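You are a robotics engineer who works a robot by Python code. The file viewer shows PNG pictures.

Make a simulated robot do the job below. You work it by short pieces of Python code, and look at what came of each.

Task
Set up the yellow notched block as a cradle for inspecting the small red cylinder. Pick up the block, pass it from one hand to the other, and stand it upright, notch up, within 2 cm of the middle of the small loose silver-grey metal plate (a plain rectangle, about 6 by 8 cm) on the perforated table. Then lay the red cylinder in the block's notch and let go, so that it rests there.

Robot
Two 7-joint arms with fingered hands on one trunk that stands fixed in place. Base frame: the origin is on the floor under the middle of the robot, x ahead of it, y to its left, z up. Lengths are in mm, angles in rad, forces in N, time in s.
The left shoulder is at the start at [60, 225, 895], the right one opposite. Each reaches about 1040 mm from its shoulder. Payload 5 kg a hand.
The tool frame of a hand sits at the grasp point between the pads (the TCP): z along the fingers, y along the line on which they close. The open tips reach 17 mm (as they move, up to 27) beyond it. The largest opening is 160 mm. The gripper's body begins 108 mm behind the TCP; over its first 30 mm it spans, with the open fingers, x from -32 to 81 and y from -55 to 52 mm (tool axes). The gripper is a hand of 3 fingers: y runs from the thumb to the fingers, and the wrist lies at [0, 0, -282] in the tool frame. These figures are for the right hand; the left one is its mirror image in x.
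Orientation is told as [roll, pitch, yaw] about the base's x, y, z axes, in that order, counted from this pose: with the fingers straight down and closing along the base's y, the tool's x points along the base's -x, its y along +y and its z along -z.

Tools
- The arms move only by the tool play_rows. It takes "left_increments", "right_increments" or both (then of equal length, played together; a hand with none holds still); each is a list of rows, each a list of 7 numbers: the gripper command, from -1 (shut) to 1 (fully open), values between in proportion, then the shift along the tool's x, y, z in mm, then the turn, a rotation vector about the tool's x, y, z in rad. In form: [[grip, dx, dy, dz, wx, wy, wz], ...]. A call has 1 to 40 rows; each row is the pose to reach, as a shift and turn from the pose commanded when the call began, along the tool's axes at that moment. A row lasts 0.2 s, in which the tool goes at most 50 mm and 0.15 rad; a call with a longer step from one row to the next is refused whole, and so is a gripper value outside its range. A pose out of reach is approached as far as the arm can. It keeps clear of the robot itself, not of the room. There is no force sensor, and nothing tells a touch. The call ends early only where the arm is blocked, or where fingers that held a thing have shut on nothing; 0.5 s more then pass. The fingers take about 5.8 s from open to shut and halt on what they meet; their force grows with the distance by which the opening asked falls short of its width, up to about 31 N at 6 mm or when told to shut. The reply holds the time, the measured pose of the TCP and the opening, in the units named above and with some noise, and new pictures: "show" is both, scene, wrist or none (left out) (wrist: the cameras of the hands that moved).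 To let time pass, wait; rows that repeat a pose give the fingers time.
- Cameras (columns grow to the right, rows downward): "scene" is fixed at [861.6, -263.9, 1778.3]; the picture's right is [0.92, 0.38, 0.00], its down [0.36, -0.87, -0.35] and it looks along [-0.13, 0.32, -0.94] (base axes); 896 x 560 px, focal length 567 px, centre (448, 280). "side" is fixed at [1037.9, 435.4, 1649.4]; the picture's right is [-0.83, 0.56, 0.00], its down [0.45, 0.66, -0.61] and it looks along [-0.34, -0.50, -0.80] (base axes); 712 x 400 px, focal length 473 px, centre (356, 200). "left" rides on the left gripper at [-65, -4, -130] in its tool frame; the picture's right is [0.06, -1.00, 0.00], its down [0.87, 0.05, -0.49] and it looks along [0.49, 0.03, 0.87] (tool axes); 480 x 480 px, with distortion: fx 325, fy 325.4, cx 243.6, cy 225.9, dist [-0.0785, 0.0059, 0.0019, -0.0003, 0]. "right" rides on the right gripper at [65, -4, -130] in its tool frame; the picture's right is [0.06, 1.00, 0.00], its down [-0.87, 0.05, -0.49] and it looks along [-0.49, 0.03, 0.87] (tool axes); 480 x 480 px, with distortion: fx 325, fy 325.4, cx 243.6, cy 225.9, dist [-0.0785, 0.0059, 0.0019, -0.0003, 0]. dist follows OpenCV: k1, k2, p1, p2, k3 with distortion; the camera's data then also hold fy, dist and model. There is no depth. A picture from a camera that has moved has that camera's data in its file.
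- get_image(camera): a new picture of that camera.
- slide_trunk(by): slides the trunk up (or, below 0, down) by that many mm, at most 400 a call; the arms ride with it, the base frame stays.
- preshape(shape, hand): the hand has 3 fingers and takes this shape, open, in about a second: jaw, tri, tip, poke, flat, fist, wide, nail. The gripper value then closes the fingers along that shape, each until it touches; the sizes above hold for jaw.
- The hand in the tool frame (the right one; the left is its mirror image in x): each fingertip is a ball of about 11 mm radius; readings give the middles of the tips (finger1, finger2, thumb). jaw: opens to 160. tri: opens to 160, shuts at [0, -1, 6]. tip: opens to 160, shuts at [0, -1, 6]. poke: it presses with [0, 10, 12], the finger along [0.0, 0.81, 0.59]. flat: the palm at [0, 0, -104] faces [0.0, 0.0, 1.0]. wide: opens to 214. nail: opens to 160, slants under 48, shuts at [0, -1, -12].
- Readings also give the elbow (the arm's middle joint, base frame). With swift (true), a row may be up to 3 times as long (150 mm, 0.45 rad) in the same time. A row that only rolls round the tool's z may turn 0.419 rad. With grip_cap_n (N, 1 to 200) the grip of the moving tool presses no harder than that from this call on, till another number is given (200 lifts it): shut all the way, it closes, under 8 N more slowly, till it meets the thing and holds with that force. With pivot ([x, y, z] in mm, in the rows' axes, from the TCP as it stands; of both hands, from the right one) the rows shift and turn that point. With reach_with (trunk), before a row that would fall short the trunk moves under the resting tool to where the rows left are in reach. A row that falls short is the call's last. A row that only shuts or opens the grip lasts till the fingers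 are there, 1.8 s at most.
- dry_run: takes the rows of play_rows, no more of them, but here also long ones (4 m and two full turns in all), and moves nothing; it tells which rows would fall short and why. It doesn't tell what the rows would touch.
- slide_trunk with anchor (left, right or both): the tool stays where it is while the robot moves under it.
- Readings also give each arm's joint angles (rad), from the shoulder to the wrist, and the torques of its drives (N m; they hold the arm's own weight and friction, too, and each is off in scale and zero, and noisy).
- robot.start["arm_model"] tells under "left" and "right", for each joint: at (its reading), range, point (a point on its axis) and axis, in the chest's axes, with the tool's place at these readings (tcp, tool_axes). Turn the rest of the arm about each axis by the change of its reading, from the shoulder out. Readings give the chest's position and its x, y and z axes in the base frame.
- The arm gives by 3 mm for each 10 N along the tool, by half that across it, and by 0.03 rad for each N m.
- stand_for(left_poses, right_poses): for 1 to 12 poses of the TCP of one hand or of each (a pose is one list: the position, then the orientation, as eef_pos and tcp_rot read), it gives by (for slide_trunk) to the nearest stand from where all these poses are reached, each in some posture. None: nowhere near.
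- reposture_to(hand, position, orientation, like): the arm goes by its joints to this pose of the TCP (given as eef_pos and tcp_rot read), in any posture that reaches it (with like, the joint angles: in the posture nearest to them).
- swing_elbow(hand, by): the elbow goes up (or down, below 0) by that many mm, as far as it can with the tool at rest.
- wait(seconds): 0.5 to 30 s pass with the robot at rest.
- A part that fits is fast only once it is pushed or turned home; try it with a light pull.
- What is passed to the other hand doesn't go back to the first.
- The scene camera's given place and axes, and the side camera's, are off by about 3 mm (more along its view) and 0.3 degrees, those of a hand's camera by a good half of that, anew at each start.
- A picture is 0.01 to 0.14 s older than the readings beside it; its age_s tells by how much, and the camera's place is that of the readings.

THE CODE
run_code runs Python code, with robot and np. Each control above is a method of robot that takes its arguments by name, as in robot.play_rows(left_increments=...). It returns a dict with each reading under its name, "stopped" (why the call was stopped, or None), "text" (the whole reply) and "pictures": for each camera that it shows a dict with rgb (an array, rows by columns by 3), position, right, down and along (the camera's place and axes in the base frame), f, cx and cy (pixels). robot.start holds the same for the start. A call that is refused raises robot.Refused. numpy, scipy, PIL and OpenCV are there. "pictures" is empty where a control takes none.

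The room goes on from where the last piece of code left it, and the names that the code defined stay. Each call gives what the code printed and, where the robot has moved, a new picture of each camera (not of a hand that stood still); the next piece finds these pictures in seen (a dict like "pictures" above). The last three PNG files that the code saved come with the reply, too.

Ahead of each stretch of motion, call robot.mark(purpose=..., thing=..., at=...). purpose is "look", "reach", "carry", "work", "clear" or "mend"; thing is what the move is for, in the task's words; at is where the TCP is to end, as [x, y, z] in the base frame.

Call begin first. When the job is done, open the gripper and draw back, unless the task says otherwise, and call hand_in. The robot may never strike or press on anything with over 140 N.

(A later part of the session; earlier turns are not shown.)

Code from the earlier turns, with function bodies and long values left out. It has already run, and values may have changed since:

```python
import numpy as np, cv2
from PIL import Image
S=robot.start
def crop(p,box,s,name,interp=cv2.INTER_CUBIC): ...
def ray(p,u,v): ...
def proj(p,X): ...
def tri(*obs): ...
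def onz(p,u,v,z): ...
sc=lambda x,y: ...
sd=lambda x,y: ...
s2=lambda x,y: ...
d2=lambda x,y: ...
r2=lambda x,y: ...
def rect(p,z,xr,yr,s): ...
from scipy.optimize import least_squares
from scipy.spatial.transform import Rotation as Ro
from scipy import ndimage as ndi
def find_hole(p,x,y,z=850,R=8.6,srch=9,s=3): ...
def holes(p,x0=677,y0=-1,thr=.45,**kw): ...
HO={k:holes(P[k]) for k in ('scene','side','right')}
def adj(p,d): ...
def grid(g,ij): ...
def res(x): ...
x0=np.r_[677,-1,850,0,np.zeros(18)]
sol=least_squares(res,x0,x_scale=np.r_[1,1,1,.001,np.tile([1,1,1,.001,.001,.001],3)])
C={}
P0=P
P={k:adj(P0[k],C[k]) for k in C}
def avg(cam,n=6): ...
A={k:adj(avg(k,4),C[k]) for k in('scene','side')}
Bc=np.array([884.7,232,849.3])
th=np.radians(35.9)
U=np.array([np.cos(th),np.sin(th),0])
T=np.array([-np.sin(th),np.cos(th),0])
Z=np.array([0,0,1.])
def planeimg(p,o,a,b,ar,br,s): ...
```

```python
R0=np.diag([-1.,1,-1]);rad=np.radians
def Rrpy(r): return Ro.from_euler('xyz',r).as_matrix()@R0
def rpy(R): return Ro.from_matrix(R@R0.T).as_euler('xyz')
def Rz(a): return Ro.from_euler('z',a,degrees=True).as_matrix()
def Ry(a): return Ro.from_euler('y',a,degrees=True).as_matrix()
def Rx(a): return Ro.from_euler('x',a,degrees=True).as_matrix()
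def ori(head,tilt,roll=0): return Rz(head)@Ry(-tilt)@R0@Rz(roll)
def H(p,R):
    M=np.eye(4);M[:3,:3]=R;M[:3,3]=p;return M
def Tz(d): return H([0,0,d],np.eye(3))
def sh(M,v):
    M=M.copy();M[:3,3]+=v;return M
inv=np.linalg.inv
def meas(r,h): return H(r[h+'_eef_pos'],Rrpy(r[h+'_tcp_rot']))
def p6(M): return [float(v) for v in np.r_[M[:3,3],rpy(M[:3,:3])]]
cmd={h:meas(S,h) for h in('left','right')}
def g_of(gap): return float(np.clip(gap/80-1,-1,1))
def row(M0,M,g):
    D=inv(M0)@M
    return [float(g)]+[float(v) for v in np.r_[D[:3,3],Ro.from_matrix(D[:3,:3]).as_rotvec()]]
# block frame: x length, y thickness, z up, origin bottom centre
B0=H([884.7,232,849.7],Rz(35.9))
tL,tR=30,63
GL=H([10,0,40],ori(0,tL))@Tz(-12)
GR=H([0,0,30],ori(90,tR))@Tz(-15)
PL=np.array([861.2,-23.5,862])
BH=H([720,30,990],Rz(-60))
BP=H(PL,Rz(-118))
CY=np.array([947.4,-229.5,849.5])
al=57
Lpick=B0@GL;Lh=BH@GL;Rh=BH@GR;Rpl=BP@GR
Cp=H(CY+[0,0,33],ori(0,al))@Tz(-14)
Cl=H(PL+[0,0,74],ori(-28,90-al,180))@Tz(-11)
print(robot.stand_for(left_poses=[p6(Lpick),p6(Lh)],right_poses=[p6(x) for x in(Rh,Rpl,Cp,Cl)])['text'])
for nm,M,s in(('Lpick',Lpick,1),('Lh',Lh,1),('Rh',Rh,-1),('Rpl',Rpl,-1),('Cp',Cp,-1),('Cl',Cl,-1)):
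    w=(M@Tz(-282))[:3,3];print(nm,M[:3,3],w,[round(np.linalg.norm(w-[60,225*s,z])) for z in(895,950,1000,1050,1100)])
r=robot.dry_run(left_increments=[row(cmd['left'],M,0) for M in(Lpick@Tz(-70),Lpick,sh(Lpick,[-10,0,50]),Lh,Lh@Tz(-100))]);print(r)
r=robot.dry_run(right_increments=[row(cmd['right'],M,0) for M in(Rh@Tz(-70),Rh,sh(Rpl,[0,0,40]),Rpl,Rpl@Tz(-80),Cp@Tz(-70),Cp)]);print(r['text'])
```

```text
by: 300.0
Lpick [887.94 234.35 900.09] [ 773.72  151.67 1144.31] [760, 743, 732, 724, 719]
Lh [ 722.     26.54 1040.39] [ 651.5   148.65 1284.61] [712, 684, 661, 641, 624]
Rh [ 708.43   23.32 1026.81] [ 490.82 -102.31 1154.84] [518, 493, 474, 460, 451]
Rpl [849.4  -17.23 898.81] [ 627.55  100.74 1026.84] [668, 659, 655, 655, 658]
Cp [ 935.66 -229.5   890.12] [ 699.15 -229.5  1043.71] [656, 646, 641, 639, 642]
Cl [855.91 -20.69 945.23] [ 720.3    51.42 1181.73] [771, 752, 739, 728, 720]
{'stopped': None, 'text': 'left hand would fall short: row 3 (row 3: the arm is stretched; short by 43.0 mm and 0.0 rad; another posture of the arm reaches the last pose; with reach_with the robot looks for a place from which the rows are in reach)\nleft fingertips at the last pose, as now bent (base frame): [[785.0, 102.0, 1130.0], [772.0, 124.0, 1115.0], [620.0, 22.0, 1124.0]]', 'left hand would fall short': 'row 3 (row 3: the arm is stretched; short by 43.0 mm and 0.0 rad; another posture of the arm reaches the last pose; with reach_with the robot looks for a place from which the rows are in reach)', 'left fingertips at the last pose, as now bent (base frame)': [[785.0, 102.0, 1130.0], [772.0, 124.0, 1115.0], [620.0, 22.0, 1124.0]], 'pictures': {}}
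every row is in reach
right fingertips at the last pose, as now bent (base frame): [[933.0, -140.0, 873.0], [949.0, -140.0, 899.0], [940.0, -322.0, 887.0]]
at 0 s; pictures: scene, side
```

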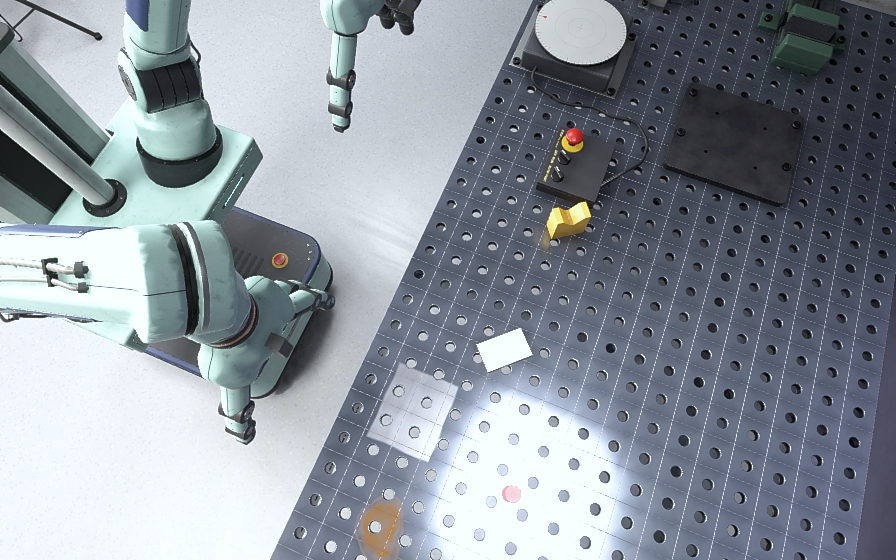

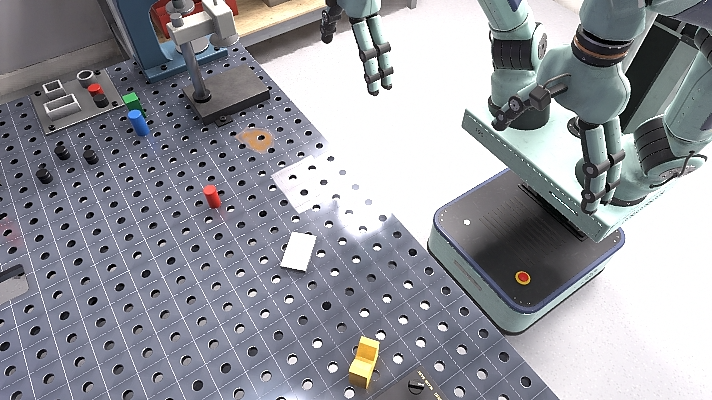

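```python
AM=S['arm_model']
def fk(h,q):
    m=AM[h];M=np.eye(4);pts=[];axs=[]
    for i in range(7):
        p=np.array(m['point'][i]);a=np.array(m['axis'][i]);a/=np.linalg.norm(a)
        pts.append(M[:3,:3]@p+M[:3,3]);axs.append(M[:3,:3]@a)
        R=Ro.from_rotvec(a*(q[i]-m['at'][i])).as_matrix()
        M=M@H(p-R@p,R)
    Rt=Ro.from_matrix(np.array(m['tool_axes']).T).as_matrix()
    return M@H(m['tcp'],Rt),np.array(pts),np.array(axs)
def ik(h,q,Mt,cz,it=8,ns=0.02):
    rg=np.array(AM[h]['range']);Mt=sh(Mt,[0,0,-cz]);q=q.copy()
    for k in range(it):
        M,p,a=fk(h,q)
        e=np.r_[(Mt[:3,3]-M[:3,3])/300,Ro.from_matrix(Mt[:3,:3]@M[:3,:3].T).as_rotvec()]
        J=np.vstack([np.cross(a,M[:3,3]-p).T/300,a.T])
        Jp=J.T@inv(J@J.T+1e-4*np.eye(6))
        u=(q-rg.mean(1))/(np.ptp(rg,axis=1)/2)
        dq=Jp@e+(np.eye(7)-Jp@J)@(-u**3*ns)*(k<it-2)
        q=np.clip(q+dq*min(1,.2/np.abs(dq).max()),rg[:,0],rg[:,1])
    return q,np.linalg.norm(e)*300
def lerp(A_,B_,s):
    return H(A_[:3,3]*(1-s)+B_[:3,3]*s,A_[:3,:3]@Ro.from_rotvec(s*Ro.from_matrix(A_[:3,:3].T@B_[:3,:3]).as_rotvec()).as_matrix())
def sim(h,Ms,cz,q=None,cz0=894):
    q=np.array(AM[h]['at']) if q is None else np.array(q);M0=cmd[h]
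    for z in np.linspace(cz0,cz,8): q,e=ik(h,q,M0,z)
    for M in Ms:
        me=0
        for s in np.linspace(0,1,12)[1:]:
            q,e=ik(h,q,lerp(M0,M,s),cz);me=max(me,e)
        print(h,M[:3,3].round(),q,round(me,1),fk(h,q)[1][3].round()+[0,0,cz]);M0=M
for cz in(1094,1150):
    sim('left',[Lpick@Tz(-70),Lpick,sh(Lpick,[-10,0,50]),Lh,Lh@Tz(-100)],cz)
    for sg in(1,-1):
        mid=H([880,-120,1000],ori(-14,45,90*sg))
        sim('right',[Rh@Tz(-70),Rh,Rpl,Rpl@Tz(-80),Cp,mid,sh(Cl,[0,0,40]),Cl],cz)
```

```text
left [860. 214. 961.] [-0.37  1.04 -0.44  1.   -0.7   1.    2.3 ] 0.0 [ 405.  173. 1297.]
left [888. 234. 900.] [-0.31  1.19 -0.51  0.86 -0.57  0.95  2.24] 0.0 [ 432.  172. 1240.]
left [878. 234. 950.] [-0.38  1.12 -0.6   0.89 -0.48  1.    2.16] 0.0 [ 417.  165. 1272.]
left [ 722.   27. 1040.] [-0.06  0.68  0.27  1.41 -0.42  0.93  0.58] 0.0 [ 342.  298. 1374.]
left [ 697.   70. 1127.] [-0.04  0.54  0.28  1.38 -0.43  1.13  0.49] 0.0 [ 296.  318. 1407.]
right [ 654.   -8. 1059.] [-1.11  0.66 -1.01  2.25 -0.45 -0.78 -0.8 ] 0.0 [ 206. -122. 1456.]
right [ 708.   23. 1027.] [-0.97  0.8  -0.87  2.08 -0.4  -0.77 -0.78] 0.0 [ 256.  -93. 1421.]
right [849. -17. 899.] [-1.07  1.83 -1.47  1.25  0.43  0.46 -0.68] 0.0 [ 281.  113. 1105.]
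right [786.  16. 935.] [-1.25  1.73 -1.37  1.44  0.25  0.45 -0.57] 0.0 [ 220.  141. 1152.]
right [ 936. -230.  890.] [-0.32  1.13 -0.64  1.34 -0.38 -0.29 -0.86] 0.0 [ 424. -183. 1263.]
right [ 880. -120. 1000.] [-0.81  1.2  -1.12  1.27  0.49  0.48  0.01] 0.0 [ 348.  -33. 1301.]
right [856. -21. 985.] [-0.8   1.53 -1.56  0.79  0.53  1.29  1.77] 0.0 [ 368.   14. 1199.]
right [856. -21. 945.] [-0.8   1.52 -1.41  0.84  0.45  1.15  1.86] 0.0 [ 367.   16. 1196.]
right [ 654.   -8. 1059.] [-1.11  0.66 -1.01  2.25 -0.45 -0.78 -0.8 ] 0.0 [ 206. -122. 1456.]
right [ 708.   23. 1027.] [-0.97  0.8  -0.87  2.08 -0.4  -0.77 -0.78] 0.0 [ 256.  -93. 1421.]
right [849. -17. 899.] [-1.07  1.83 -1.47  1.25  0.43  0.46 -0.68] 0.0 [ 281.  113. 1105.]
right [786.  16. 935.] [-1.25  1.73 -1.37  1.44  0.25  0.45 -0.57] 0.0 [ 220.  141. 1152.]
right [ 936. -230.  890.] [-0.32  1.13 -0.64  1.34 -0.38 -0.29 -0.86] 0.0 [ 424. -183. 1263.]
right [ 880. -120. 1000.] [-0.42  0.92 -0.26  1.27 -1.18  0.62 -2.07] 0.0 [ 376. -174. 1339.]
right [856. -21. 985.] [-0.34  1.18  0.25  0.79 -1.5   1.38 -3.  ] 249.6 [ 420. -138. 1254.]
right [856. -21. 945.] [-0.3   1.21  0.29  0.84 -1.56  1.33 -3.  ] 247.3 [ 428. -143. 1238.]
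left [860. 214. 961.] [-0.37  1.11 -0.48  1.04 -0.64  0.87  2.37] 0.0 [ 415.  164. 1332.]
left [888. 234. 900.] [-0.3   1.26 -0.56  0.87 -0.49  0.85  2.28] 0.0 [ 441.  164. 1268.]
left [878. 234. 950.] [-0.38  1.19 -0.65  0.94 -0.39  0.88  2.2 ] 0.0 [ 426.  154. 1304.]
left [ 722.   27. 1040.] [-0.    0.74  0.3   1.48 -0.44  0.8   0.63] 0.0 [ 358.  306. 1409.]
left [ 697.   70. 1127.] [ 0.04  0.57  0.33  1.49 -0.43  0.98  0.54] 0.0 [ 309.  330. 1450.]
right [ 654.   -8. 1059.] [-1.    0.78 -0.92  2.28 -0.29 -0.95 -0.84] 0.0 [ 246.  -97. 1484.]
right [ 708.   23. 1027.] [-0.9   0.9  -0.81  2.09 -0.26 -0.91 -0.83] 0.0 [ 290.  -75. 1446.]
right [849. -17. 899.] [-1.04  1.99 -1.58  1.21  0.67  0.5  -0.75] 0.0 [ 279.  110. 1097.]
right [786.  16. 935.] [-1.24  1.87 -1.41  1.41  0.44  0.44 -0.61] 0.0 [ 221.  145. 1153.]
right [ 936. -230.  890.] [-0.29  1.23 -0.65  1.3  -0.27 -0.37 -0.9 ] 0.0 [ 439. -176. 1280.]
right [ 880. -120. 1000.] [-0.79  1.29 -1.12  1.31  0.68  0.39 -0.08] 0.0 [ 359.  -20. 1328.]
right [856. -21. 985.] [-0.81  1.62 -1.58  0.86  0.65  1.2   1.77] 0.0 [ 366.   28. 1223.]
right [856. -21. 945.] [-0.8   1.6  -1.42  0.88  0.55  1.07  1.87] 0.0 [ 368.   26. 1221.]
right [ 654.   -8. 1059.] [-1.    0.78 -0.92  2.28 -0.29 -0.95 -0.84] 0.0 [ 246.  -97. 1484.]
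right [ 708.   23. 1027.] [-0.9   0.9  -0.81  2.09 -0.26 -0.91 -0.83] 0.0 [ 290.  -75. 1446.]
right [849. -17. 899.] [-1.04  1.99 -1.58  1.21  0.67  0.5  -0.75] 0.0 [ 279.  110. 1097.]
right [786.  16. 935.] [-1.24  1.87 -1.41  1.41  0.44  0.44 -0.61] 0.0 [ 221.  145. 1153.]
right [ 936. -230.  890.] [-0.29  1.23 -0.65  1.3  -0.27 -0.37 -0.9 ] 0.0 [ 439. -176. 1280.]
right [ 880. -120. 1000.] [-0.46  1.01 -0.38  1.31 -1.16  0.48 -1.92] 0.0 [ 387. -149. 1374.]
right [856. -21. 985.] [-0.32  1.22  0.22  0.86 -1.49  1.27 -3.  ] 214.6 [ 427. -138. 1293.]
right [856. -21. 945.] [-0.28  1.26  0.26  0.88 -1.56  1.24 -3.  ] 212.3 [ 435. -141. 1272.]
at 0 s; pictures: none, as the robot has not moved
```

```python
def hand_caps(h,gap):
    y=gap/2+11; zt=-112+np.sqrt(128**2-(y-48)**2)
    cs=[]
    for x,s in((15,1),(-15,1),(0,-1)):
        tip=np.array([x,s*y,zt]);base=np.array([x,s*42,-112]);k=tip+(base-tip)*.22+[0,s*3,0];k2=tip+(base-tip)*.55+[0,s*8,0]
        cs+= [(tip,k,11),(k,k2,13.5),(k2,base,14)]
    cs.append((np.array([0,-25,-138]),np.array([0,25,-138]),35))
    sx=1 if h=='right' else -1
    cs.append((np.array([sx*30,-4,-135]),np.array([sx*67,-4,-135]),19))
    cs.append((np.array([0,0,-190]),np.array([0,0,-282]),52))
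    return cs
def cloud(h,M,gap):
    o=[]
    for n,(a,b,r) in enumerate(hand_caps(h,gap)):
        for s in np.linspace(0,1,10): o.append(np.r_[M[:3,:3]@(a+(b-a)*s)+M[:3,3],r,n])
    return np.array(o)
def clear(ML,gl,MR,gr):
    a=cloud('left',ML,gl);b=cloud('right',MR,gr)
    d=np.linalg.norm(a[:,None,:3]-b[None,:,:3],axis=2)-a[:,None,3]-b[None,:,3]
    i,j=np.unravel_index(d.argmin(),d.shape);return round(d.min(),1),int(a[i,4]),int(b[j,4])
for tL_ in(28,32):
  for uL in(6,9):
    for wL in(36,40):
      for tR_,wR in((58,27),(63,27),(63,31)):
        gl=H([uL,0,wL],ori(0,tL_))@Tz(-13);gr=H([0,0,wR],ori(90,tR_))@Tz(-16)
        print(tL_,uL,wL,tR_,wR,clear(gl,30,gr,60),clear(gl,50,gr,60),min(clear(gl,30,gr@Tz(-d),90) for d in range(0,80,10)),min(clear(gl@Tz(-d),50,gr,60) for d in range(0,80,10)))
GL=H([8,0,38],ori(0,30))@Tz(-13);GR=H([0,0,27],ori(90,61))@Tz(-16)
BH=H([720,30,985],Rz(-65)@Rx(-18))
Lpick=B0@GL;Lh=BH@GL;Rh=BH@GR;Rpl=BP@GR
Cp=H(CY+[0,0,33],ori(-28,al))@Tz(-14)
for cz in(1020,):
    sim('left',[Lpick@Tz(-70),Lpick,sh(Lpick,[-10,0,50]),Lh,Lh@Tz(-100)],cz)
    mid=H([880,-120,1000],ori(-28,45,90))
    sim('right',[Rh@Tz(-70),Rh,Rpl,Rpl@Tz(-80),Cp@Tz(-70),Cp,mid,sh(Cl,[0,0,40]),Cl],cz)
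```

```text
28 6 36 58 27 (np.float64(3.2), 8, 5) (np.float64(1.3), 8, 5) (np.float64(7.8), 8, 5) (np.float64(1.3), 8, 5)
28 6 36 63 27 (np.float64(6.8), 7, 4) (np.float64(6.0), 8, 5) (np.float64(12.2), 8, 5) (np.float64(6.0), 8, 5)
28 6 36 63 31 (np.float64(4.8), 7, 4) (np.float64(3.7), 8, 5) (np.float64(10.3), 8, 5) (np.float64(3.7), 8, 5)
28 6 40 58 27 (np.float64(5.4), 8, 5) (np.float64(3.3), 8, 5) (np.float64(9.4), 8, 5) (np.float64(3.3), 8, 5)
28 6 40 63 27 (np.float64(8.7), 7, 4) (np.float64(8.0), 7, 4) (np.float64(14.5), 8, 5) (np.float64(8.0), 7, 4)
28 6 40 63 31 (np.float64(6.8), 7, 4) (np.float64(6.0), 8, 5) (np.float64(12.2), 8, 5) (np.float64(6.0), 8, 5)
28 9 36 58 27 (np.float64(5.4), 8, 5) (np.float64(3.7), 8, 5) (np.float64(10.1), 8, 5) (np.float64(3.7), 8, 5)
28 9 36 63 27 (np.float64(9.3), 7, 4) (np.float64(8.0), 8, 5) (np.float64(14.4), 8, 5) (np.float64(8.0), 8, 5)
28 9 36 63 31 (np.float64(7.4), 7, 4) (np.float64(5.9), 8, 5) (np.float64(12.6), 8, 5) (np.float64(5.9), 8, 5)
28 9 40 58 27 (np.float64(7.5), 8, 5) (np.float64(5.5), 8, 5) (np.float64(11.6), 8, 5) (np.float64(5.5), 8, 5)
28 9 40 63 27 (np.float64(10.2), 6, 7) (np.float64(10.4), 7, 5) (np.float64(16.6), 8, 5) (np.float64(10.4), 7, 5)
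28 9 40 63 31 (np.float64(9.3), 7, 4) (np.float64(8.0), 8, 5) (np.float64(14.4), 8, 5) (np.float64(8.0), 8, 5)
32 6 36 58 27 (np.float64(-0.9), 8, 5) (np.float64(-3.1), 8, 5) (np.float64(3.5), 8, 5) (np.float64(-3.1), 8, 5)
32 6 36 63 27 (np.float64(3.0), 7, 4) (np.float64(1.8), 8, 5) (np.float64(8.1), 8, 5) (np.float64(1.8), 8, 5)
32 6 36 63 31 (np.float64(0.8), 7, 4) (np.float64(-0.6), 8, 5) (np.float64(6.1), 8, 5) (np.float64(-0.6), 8, 5)
32 6 40 58 27 (np.float64(1.3), 8, 5) (np.float64(-0.8), 8, 5) (np.float64(5.4), 8, 5) (np.float64(-0.8), 8, 5)
32 6 40 63 27 (np.float64(5.3), 7, 4) (np.float64(4.2), 7, 5) (np.float64(10.4), 8, 5) (np.float64(4.2), 7, 5)
32 6 40 63 31 (np.float64(3.0), 7, 4) (np.float64(1.8), 8, 5) (np.float64(8.1), 8, 5) (np.float64(1.8), 8, 5)
32 9 36 58 27 (np.float64(1.2), 8, 5) (np.float64(-0.7), 8, 5) (np.float64(5.9), 8, 5) (np.float64(-0.7), 8, 5)
32 9 36 63 27 (np.float64(5.5), 7, 4) (np.float64(3.8), 8, 5) (np.float64(10.2), 8, 5) (np.float64(3.8), 8, 5)
32 9 36 63 31 (np.float64(3.2), 8, 4) (np.float64(1.7), 8, 5) (np.float64(8.5), 8, 4) (np.float64(1.7), 8, 5)
32 9 40 58 27 (np.float64(3.2), 8, 5) (np.float64(1.3), 8, 5) (np.float64(7.6), 8, 5) (np.float64(1.3), 8, 5)
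32 9 40 63 27 (np.float64(7.7), 7, 4) (np.float64(6.3), 8, 5) (np.float64(12.3), 8, 5) (np.float64(6.3), 8, 5)
32 9 40 63 31 (np.float64(5.5), 7, 4) (np.float64(3.8), 8, 5) (np.float64(10.2), 8, 5) (np.float64(3.8), 8, 5)
left [858. 212. 960.] [-0.38  0.98 -0.4   0.9  -0.77  1.18  2.19] 0.0 [ 394.  181. 1242.]
left [886. 233. 899.] [-0.32  1.11 -0.45  0.8  -0.66  1.11  2.16] 0.0 [ 421.  181. 1194.]
left [876. 233. 949.] [-0.37  1.05 -0.53  0.79 -0.6   1.18  2.08] 0.0 [ 408.  176. 1218.]
left [ 734.   35. 1032.] [-0.07  0.9   0.25  0.8  -0.47  1.72  0.21] 0.0 [ 397.  270. 1238.]
left [ 738.   92. 1114.] [-0.12  1.08  0.13  0.13 -0.8   2.47 -0.2 ] 2.3 [ 430.  231. 1182.]
right [ 674.    9. 1074.] [-0.4   0.38  0.11  1.79 -0.9   0.54 -1.18] 0.0 [ 228. -277. 1383.]
right [ 718.   29. 1022.] [-0.41  0.53  0.06  1.71 -0.94  0.45 -1.1 ] 0.0 [ 276. -247. 1360.]
right [849. -17. 897.] [-0.89  1.28 -0.76  1.26 -1.18  0.69  0.14] 0.0 [ 328.   17. 1200.]
right [787.  16. 936.] [-1.05  1.19 -0.77  1.42 -1.19  0.74  0.16] 0.0 [ 275.   33. 1245.]
right [ 885. -196.  928.] [-0.67  1.07 -0.78  1.37 -1.21  0.44  0.06] 0.0 [ 363.  -89. 1249.]
right [ 937. -224.  890.] [-0.5   1.17 -0.7   1.14 -1.14  0.45 -0.07] 0.0 [ 407. -117. 1196.]
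right [ 880. -120. 1000.] [-0.66  1.04 -0.67  1.02 -0.68  0.88  0.81] 0.0 [ 360.  -96. 1257.]
right [856. -21. 985.] [-0.67  1.25 -0.83  0.61 -0.36  1.35  2.03] 0.0 [ 382.  -54. 1193.]
right [856. -21. 945.] [-0.7   1.26 -0.85  0.72 -0.29  1.21  2.09] 0.0 [ 378.  -44. 1190.]
at 0 s; pictures: none, as the robot has not moved
```

```python
GL=H([9,0,41],ori(0,28))@Tz(-13);GR=H([0,0,27],ori(90,63))@Tz(-16)
BH=H([705,15,970],Rz(-68)@Rx(-18))
Lpick=B0@GL;Lh=BH@GL;Rh=BH@GR;Rpl=BP@GR
def show(r,hs=('left','right')):
    print('stopped',r['stopped'],'t',r['time_s'],'chest',r['chest position'])
    for h in hs:
        D=inv(cmd[h])@meas(r,h)
        print(h,r[h+'_eef_pos'],'err',D[:3,3],np.degrees(Ro.from_matrix(D[:3,:3]).as_rotvec()),'gap',r[h+'_finger_gap'],r[h+'_fingertips'],'\n  q',r[h+'_joint angles'],'tq',r[h+'_joint torques'],'elbow',r[h+'_elbow'])
robot.mark(purpose='reach',thing='yellow notched block',at=p6(Lpick)[:3])
r=robot.slide_trunk(by=150,anchor='both');show(r)
print(robot.dry_run(left_increments=[row(cmd['left'],M,0) for M in(Lpick@Tz(-70),Lpick,sh(Lpick,[-10,-5,50]),Lh,Lh@Tz(-70))])['text'])
print(robot.dry_run(right_increments=[row(cmd['right'],M,0) for M in(Rh@Tz(-70),Rh,sh(Rpl,[0,0,40]),Rpl,Rpl@Tz(-80),Cp@Tz(-70),Cp,mid,sh(Cl,[0,0,40]),Cl)])['text'])
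```

```text
stopped None t 2.9 chest [0.1, 0.4, 1044.2]
left [548.7, 207.1, 1143.6] err [-2.2  0.  -1.1] [ 0. -0.  0.] gap 159.9 [[-15.2, 90.7, 6.0], [15.3, 90.9, 6.3], [0.1, -92.5, 5.4]] 
  q [-0.394, 0.298, -0.138, 1.447, -0.864, 1.808, 1.304] tq [-6.63, -20.95, 5.5, -11.45, 0.14, -0.16, -0.21] elbow [205.8, 303.6, 1415.4]
right [613.1, -201.1, 1095.1] err [-0.5 -0.1  0.5] [ 0.  0. -0.] gap 159.9 [[15.7, 90.0, 5.9], [-14.6, 90.1, 6.4], [0.5, -92.5, 5.3]] 
  q [-0.237, 0.466, 0.003, 1.321, -0.88, 1.744, -1.806] tq [-8.49, -23.48, 5.31, -8.34, 0.17, 0.25, -0.17] elbow [269.1, -297.3, 1384.2]
every row is in reach
left fingertips at the last pose, as now bent (base frame): [[815.0, 74.0, 1054.0], [801.0, 97.0, 1040.0], [646.0, 21.0, 1104.0]]
right hand would fall short: row 9, 10 (row 9: the arm is stretched; short by 55.0 mm and 2.548 rad; another posture of the arm reaches the last pose; with reach_with the robot looks for a place from which the rows are in reach)
right fingertips at the last pose, as now bent (base frame): [[827.0, -108.0, 948.0], [805.0, -96.0, 932.0], [901.0, 59.0, 941.0]]
at 3 s; pictures: scene, side
```

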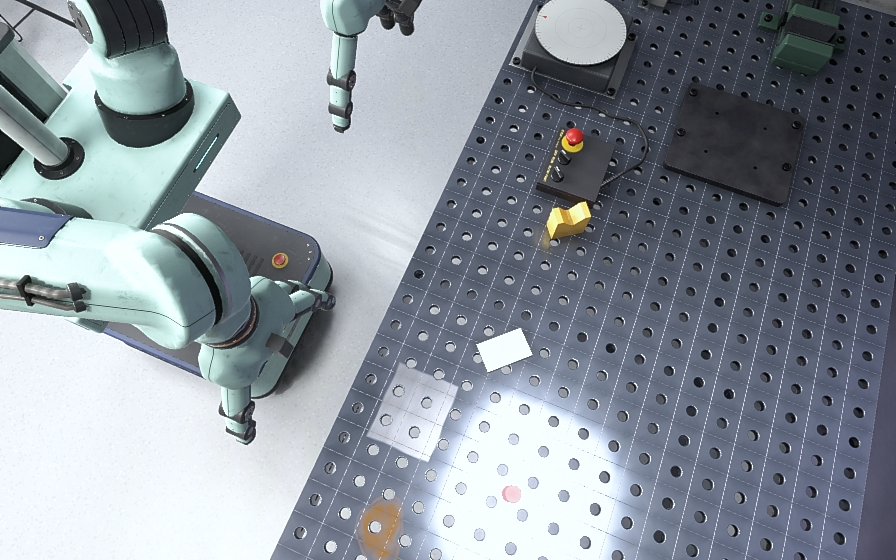

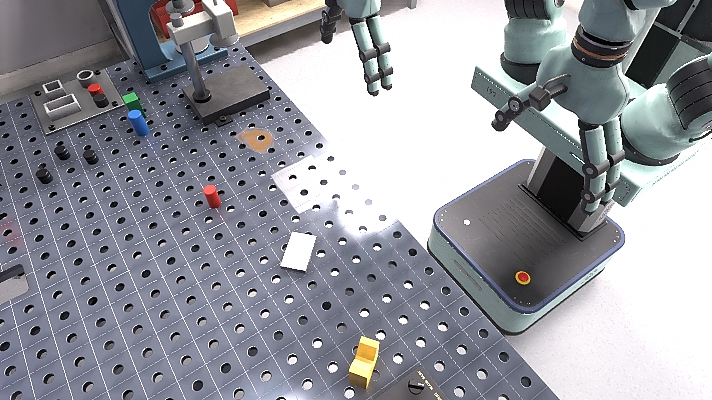

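```python
last=r
cmd={h:meas(r,h) for h in('left','right')}
def rows_of(h,Ms,gs):
    out=[];prev=np.zeros(3)
    if np.isscalar(gs): gs=[gs]*len(Ms)
    for M,g in zip(Ms,gs):
        w=row(cmd[h],M,g);v=np.array(w[4:]);n=np.linalg.norm(v)
        if n>1e-6:
            v=min((v,v-2*np.pi*v/n),key=lambda c:np.linalg.norm(c-prev))
        w[4:]=[float(x) for x in v];prev=v;out.append(w)
    return out
print(robot.dry_run(right_increments=rows_of('right',(Rh@Tz(-70),Rh,sh(Rpl,[0,0,40]),Rpl,Rpl@Tz(-80),Cp@Tz(-70),Cp,lerp(Cp,mid,.5),mid,lerp(mid,sh(Cl,[0,0,40]),.5),sh(Cl,[0,0,40]),Cl),0))['text'])
```

```text
every row is in reach
right fingertips at the last pose, as now bent (base frame): [[827.0, -108.0, 949.0], [805.0, -96.0, 932.0], [900.0, 59.0, 941.0]]
at 3 s; pictures: scene, side
```

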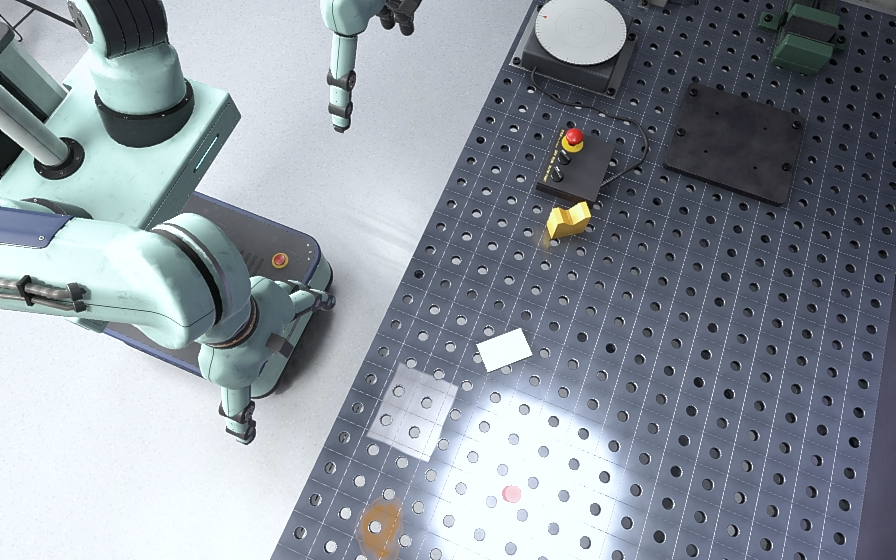

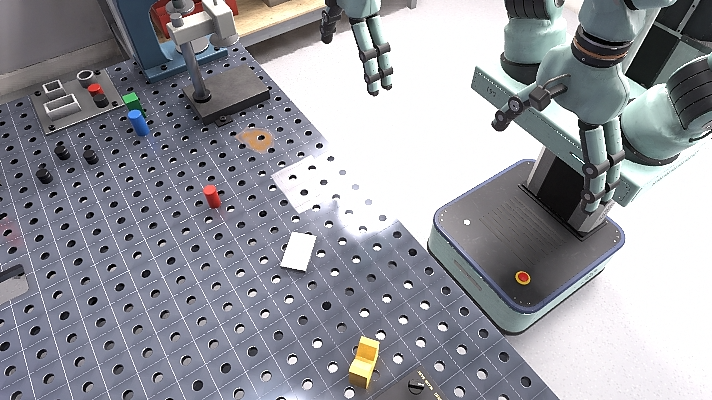

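```python
def bez(Ms,s):
    Ms=list(Ms)
    while len(Ms)>1: Ms=[lerp(a,b,s) for a,b in zip(Ms[:-1],Ms[1:])]
    return Ms[0]
def step(a,b): return np.linalg.norm(a[:3,3]-b[:3,3]),Ro.from_matrix(a[:3,:3].T@b[:3,:3]).magnitude()
def timed(f,n=None,v=40,w=.135,ramp=3):
    ss=np.linspace(0,1,201);Ms=[f(s) for s in ss]
    L=np.r_[0,np.cumsum([max(step(a,b)[0]/v,step(a,b)[1]/w,1e-9) for a,b in zip(Ms[:-1],Ms[1:])])]
    def prof(n):
        k=np.arange(n)+.5;return np.minimum(1,np.minimum(k,n-k)/ramp)
    m=2
    while prof(m).sum()<L[-1]: m+=1
    n=max(n or 0,m);c=np.cumsum(prof(n));c=c/c[-1]*L[-1]
    return [f(s) for s in np.interp(c,L,ss)]
def path(h,Ms,**k):
    c=[cmd[h]]+list(Ms);return timed(lambda s:bez(c,s),**k)
def play(left=None,gl=None,right=None,gr=None,dry=False,**kw):
    global last
    a={}
    if left is not None:a['left_increments']=rows_of('left',left,gl)
    if right is not None:a['right_increments']=rows_of('right',right,gr)
    if dry:
        t=robot.dry_run(**a)['text'];print(t);return t.startswith('every row')
    r=robot.play_rows(**a,**kw);last=r
    for h,Ms in(('left',left),('right',right)):
        if Ms is not None: cmd[h]=Ms[-1].copy()
    show(r,[h for h in('left','right') if h+'_increments' in a])
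    if r['stopped']: print(r['text'])
    return r
pl=path('left',[Lpick@Tz(-140),Lpick@Tz(-55)],n=17)
print(len(pl))
if play(left=pl,gl=g_of(58),dry=True):
    robot.mark(purpose='reach',thing='yellow notched block',at=p6(Lpick)[:3])
    r=play(left=pl,gl=g_of(58))
```

```text
17
every row is in reach
left fingertips at the last pose, as now bent (base frame): [[825.0, 302.0, 953.0], [803.0, 287.0, 939.0], [921.0, 146.0, 947.0]]
stopped None t 6.8 chest [0.0, 0.4, 1044.3]
left [863.6, 219.7, 951.5] err [ 0.86  2.41 -1.32] [ 0.02 -0.02 -0.07] gap 57.7 [[-15.0, 39.2, 6.8], [15.1, 39.3, 6.2], [-0.4, -42.3, 4.8]] 
  q [-0.305, 1.021, -0.307, 0.857, -0.815, 1.19, 2.189] tq [-9.0, -39.16, 2.52, -12.07, -0.39, -0.97, -0.14] elbow [408.9, 192.5, 1245.3]
at 7 s; pictures: scene, left, side
```

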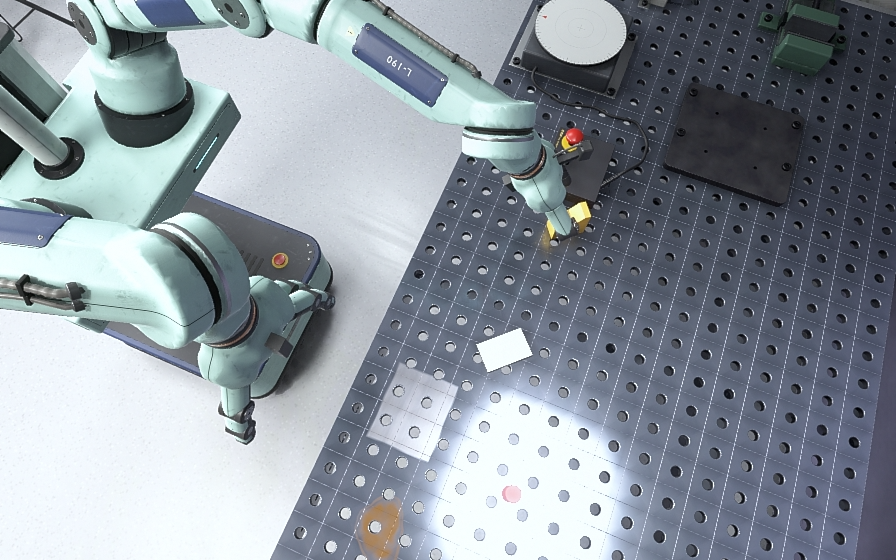

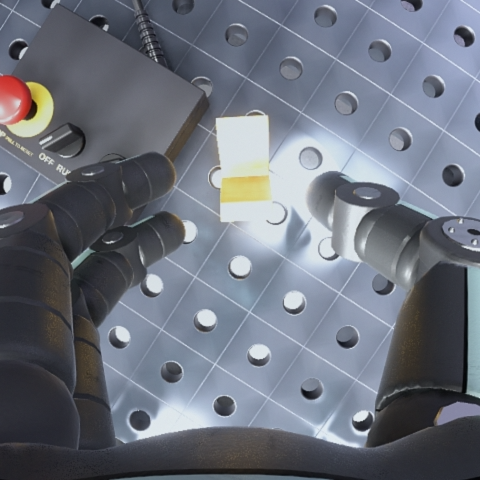

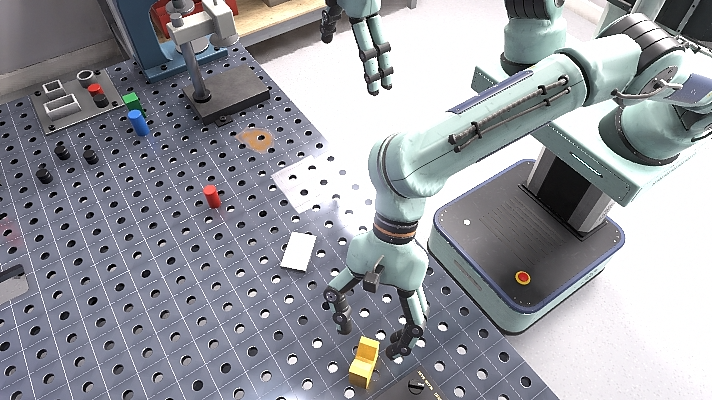

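```python
BHt=62
def block_edges(B):
    pr=[(-30,0),(30,0),(30,BHt),(20,BHt),(0,BHt-20),(-20,BHt),(-30,BHt)];E=[]
    for i,(u,w) in enumerate(pr):
        u2,w2=pr[(i+1)%7]
        for t in(-15,15):E.append(((u,t,w),(u2,t,w2)))
        E.append(((u,-15,w),(u,15,w)))
    return [(B[:3,:3]@np.array(a)+B[:3,3],B[:3,:3]@np.array(b)+B[:3,3]) for a,b in E]
def overlay(p,edges,box,s,name=None,pts=(),balls=()):
    x0,y0,x1,y1=box
    im=cv2.resize(np.ascontiguousarray(p['rgb'][y0:y1,x0:x1]),None,fx=s,fy=s,interpolation=cv2.INTER_CUBIC)
    f=lambda X:((proj(p,X)+.5-[x0,y0])*s-.5).round().astype(np.int32)
    for a,b in edges: cv2.polylines(im,[f(np.linspace(a,b,6))],False,(0,160,255),1,cv2.LINE_AA)
    for X in pts: cv2.circle(im,tuple(int(v) for v in f(X)[0]),3,(255,0,255),-1)
    for X in balls: cv2.circle(im,tuple(int(v) for v in f(X)[0]),int(11*p['f']*s/((X-p['position'])@p['along'])),(0,255,0),1)
    if name: Image.fromarray(im).save(name)
    return im
def tips(r,h):
    M=meas(r,h);return [M[:3,:3]@np.array(t)+M[:3,3] for t in r[h+'_fingertips']]
g=robot.get_image(camera='left');print(g['text'])
ps=[robot.get_image(camera='left')['pictures']['left']['position'] for _ in range(5)];print(np.array(ps))
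pL=avg('left',3)
G=sol.x[:4]
ij=np.array([(i,j) for i in range(1,8) for j in range(2,8)])
overlay(pL,block_edges(B0),(80,30,400,330),3.5,'a.png',pts=grid(G,ij),balls=tips(r,'left'))
pS=adj(seen['side'],C['side'])
overlay(pS,block_edges(B0),(300,220,450,400),6,'b.png',balls=tips(r,'left'))
ML=meas(r,'left')
im=[planeimg(pS,ML[:3,3]+ML[:3,0]*x,ML[:3,1],-ML[:3,2],(-120,120),(-30,170),3) for x in(-14,-29)]
Image.fromarray(np.hstack(im)).save('c.png')
```

```text
taken
[[ 863.7  214.7 1096.7]
 [ 863.7  214.7 1096.7]
 [ 863.7  214.7 1096.7]
 [ 863.7  214.7 1096.7]
 [ 863.7  214.7 1096.7]]
at 7 s; pictures: a.png, b.png, c.png
```

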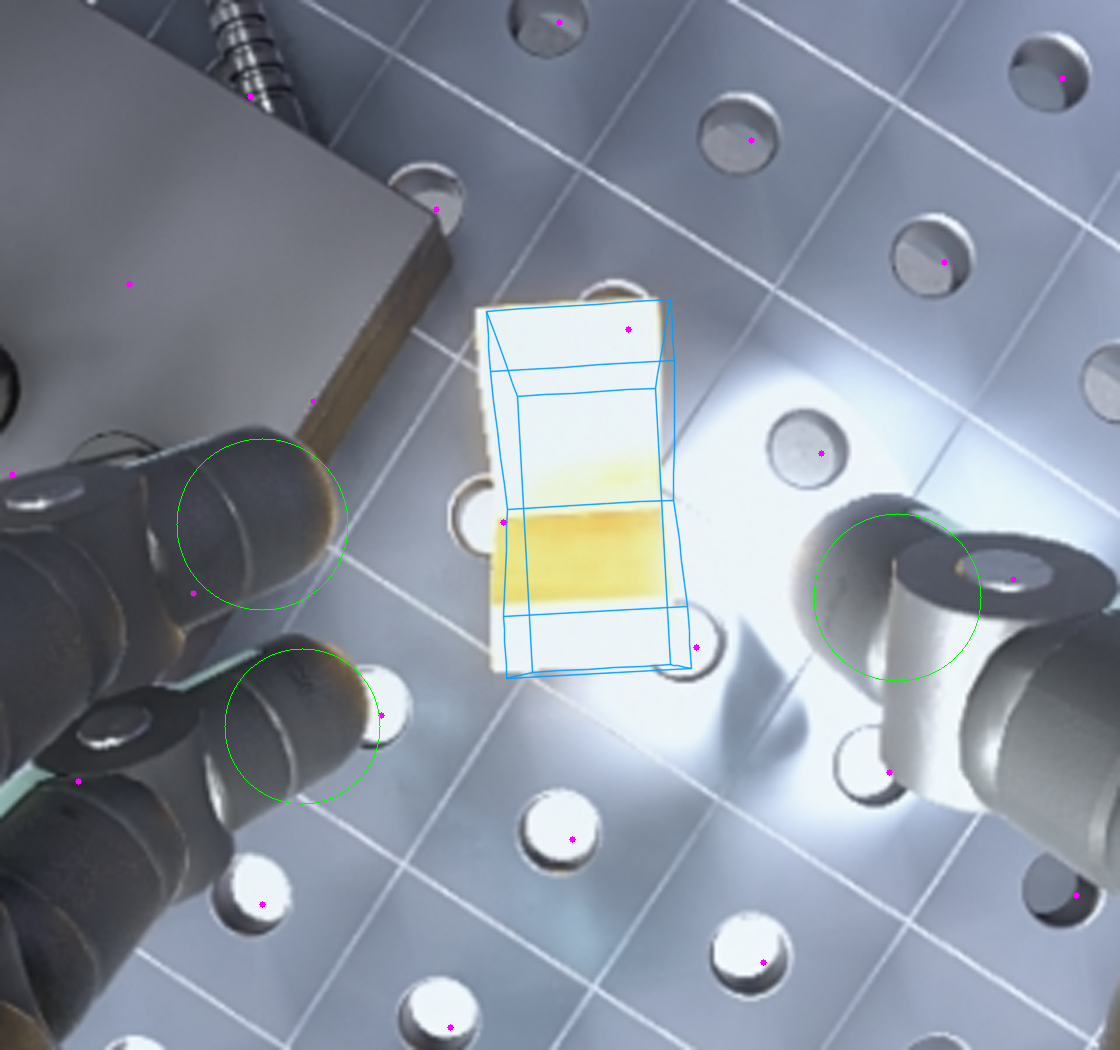

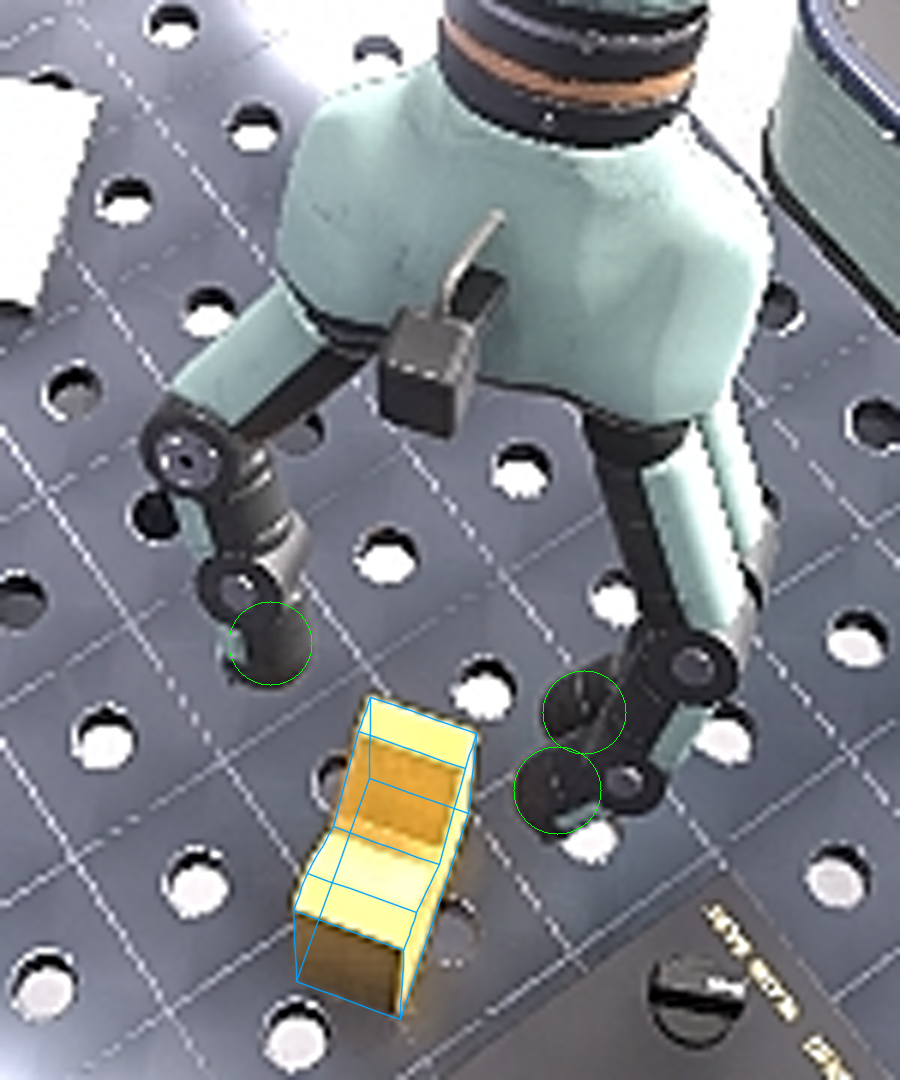

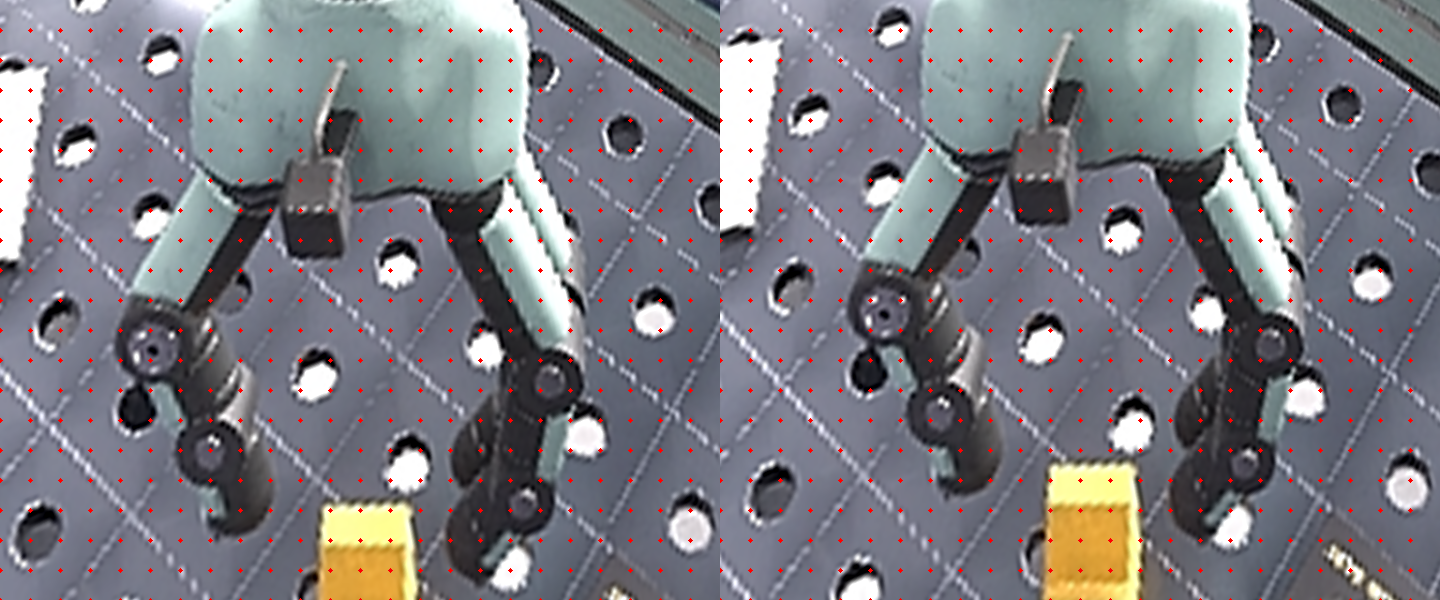

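```python
def hand_caps(h,gap):
    d=(gap-58)/2;cs=[]
    for x,ch in((15,0),(-15,0),(0,1)):
        c=[(39.5+d,6.3),(55+.9*d,-16),(64+.55*d,-56),(32,-115)] if not ch else [(-42-d,5),(-51-.9*d,-19),(-69-.55*d,-54),(-35,-115)]
        c=[np.array([x,y,z]) for y,z in c]
        cs+=[(c[0],c[1],11.5),(c[1],c[2],13.5),(c[2],c[3],14)]
    cs.append((np.array([0,-25,-138]),np.array([0,25,-138]),35))
    sx=1 if h=='right' else -1
    cs.append((np.array([sx*30,-4,-135]),np.array([sx*67,-4,-135]),19))
    cs.append((np.array([0,0,-190]),np.array([0,0,-282]),52))
    return cs
GL=H([8,0,40],ori(0,28))@Tz(-6);GR=H([0,0,28],ori(90,63))@Tz(-6)
print(clear(GL,30,GR,60),clear(GL,50,GR,60),min(clear(GL,30,GR@Tz(-d),90) for d in range(0,80,10)),min(clear(GL@Tz(-d),50,GR,60) for d in range(0,80,10)))
cmd['left']=lerp(cmd['left'],meas(r,'left'),.6)
Lpick=B0@GL@H([0,.7,0],np.eye(3))
pl=path('left',[Lpick],v=16,ramp=2)
robot.mark(purpose='reach',thing='yellow notched block',at=p6(Lpick)[:3])
r=play(left=pl+[Lpick],gl=[g_of(50)]*len(pl)+[-1])
```

```text
(np.float64(4.1), 8, 5) (np.float64(0.7), 8, 5) (np.float64(6.2), 8, 5) (np.float64(0.5), 8, 5)
stopped None t 10.9 chest [0.0, 0.4, 1044.3]
left [890.4, 236.5, 895.9] err [-2.25 -0.4   0.18] [ 0.02 -0.02 -0.07] gap 0.3 [[-14.7, 5.4, 6.2], [14.9, 4.9, 6.4], [-0.2, -7.3, 4.1]] 
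  q [-0.23, 1.145, -0.297, 0.733, -0.787, 1.157, 2.168] tq [-9.85, -41.78, 1.53, -12.15, -0.43, -0.82, -0.2] elbow [435.4, 198.5, 1194.7]
at 11 s; pictures: scene, left, side
```

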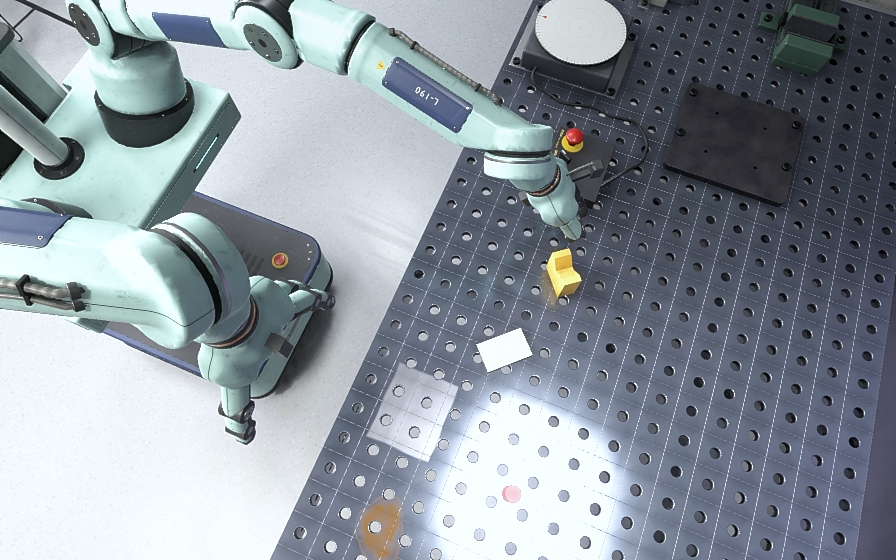

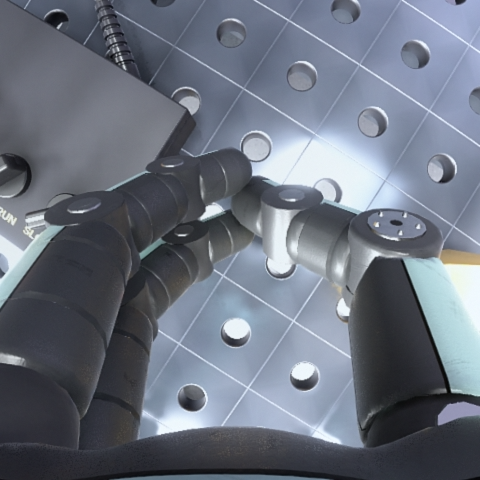

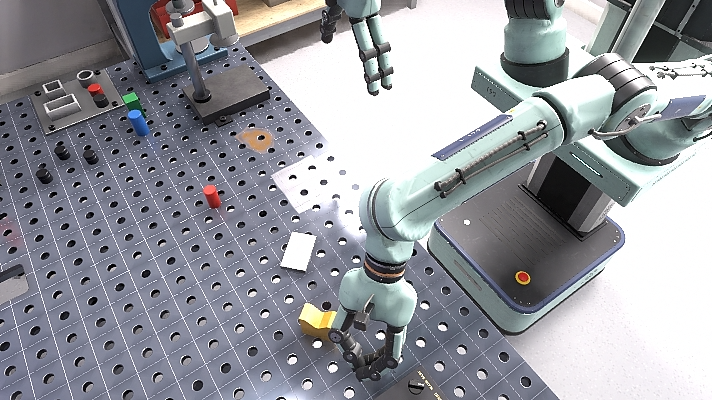

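```python
A={k:adj(avg(k,3),C[k]) for k in('scene','side')}
crop(A['scene'],(525,235,605,305),12,'a.png')
crop(A['side'],(285,290,355,355),12,'b.png')
pL=avg('left',2)
overlay(pL,block_edges(B0),(0,0,480,480),2.5,'c.png',pts=grid(G,ij),balls=tips(r,'left'))
print(r['text'])
print([ (inv(B0)@np.r_[t,1])[:3] for t in tips(r,'left')])
```

```text
time_s: 10.9
left_eef_pos: [890.4, 236.5, 895.9]
left_tcp_rot: [-0.001, -0.489, 0.628]
left_finger_gap: 0.3
left_shape: jaw
left_fingertips: [[-14.7, 5.4, 6.2], [14.9, 4.9, 6.4], [-0.2, -7.3, 4.1]]
left_joint angles: [-0.23, 1.145, -0.297, 0.733, -0.787, 1.157, 2.168]
left_joint torques: [-9.85, -41.78, 1.53, -12.15, -0.43, -0.82, -0.2]
left_elbow: [435.4, 198.5, 1194.7]
right_eef_pos: [612.7, -201.0, 1095.7]
right_tcp_rot: [0.0, 0.0, -0.002]
right_finger_gap: 159.9
right_shape: jaw
right_fingertips: [[15.7, 90.0, 5.9], [-14.6, 90.1, 6.4], [0.5, -92.5, 5.3]]
right_joint angles: [-0.239, 0.466, 0.003, 1.319, -0.88, 1.745, -1.806]
right_joint torques: [-8.52, -23.01, 5.23, -7.93, 0.25, 0.14, -0.12]
right_elbow: [269.1, -297.3, 1384.2]
left joints allow a turn about the tool's z of: [5.236, -0.873]
trunk travel left (down, up): [-433.0, 157.0]
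chest position: [0.0, 0.4, 1044.3]
chest axes: [[1.0, 0.0, -0.0001], [0.0, 1.0, 0.0], [0.0001, 0.0, 1.0]]
[array([23.14,  5.72, 47.63]), array([-2.9 ,  5.18, 33.55]), array([ 9.37, -7.  , 42.68])]
at 11 s; pictures: a.png, b.png, c.png
```

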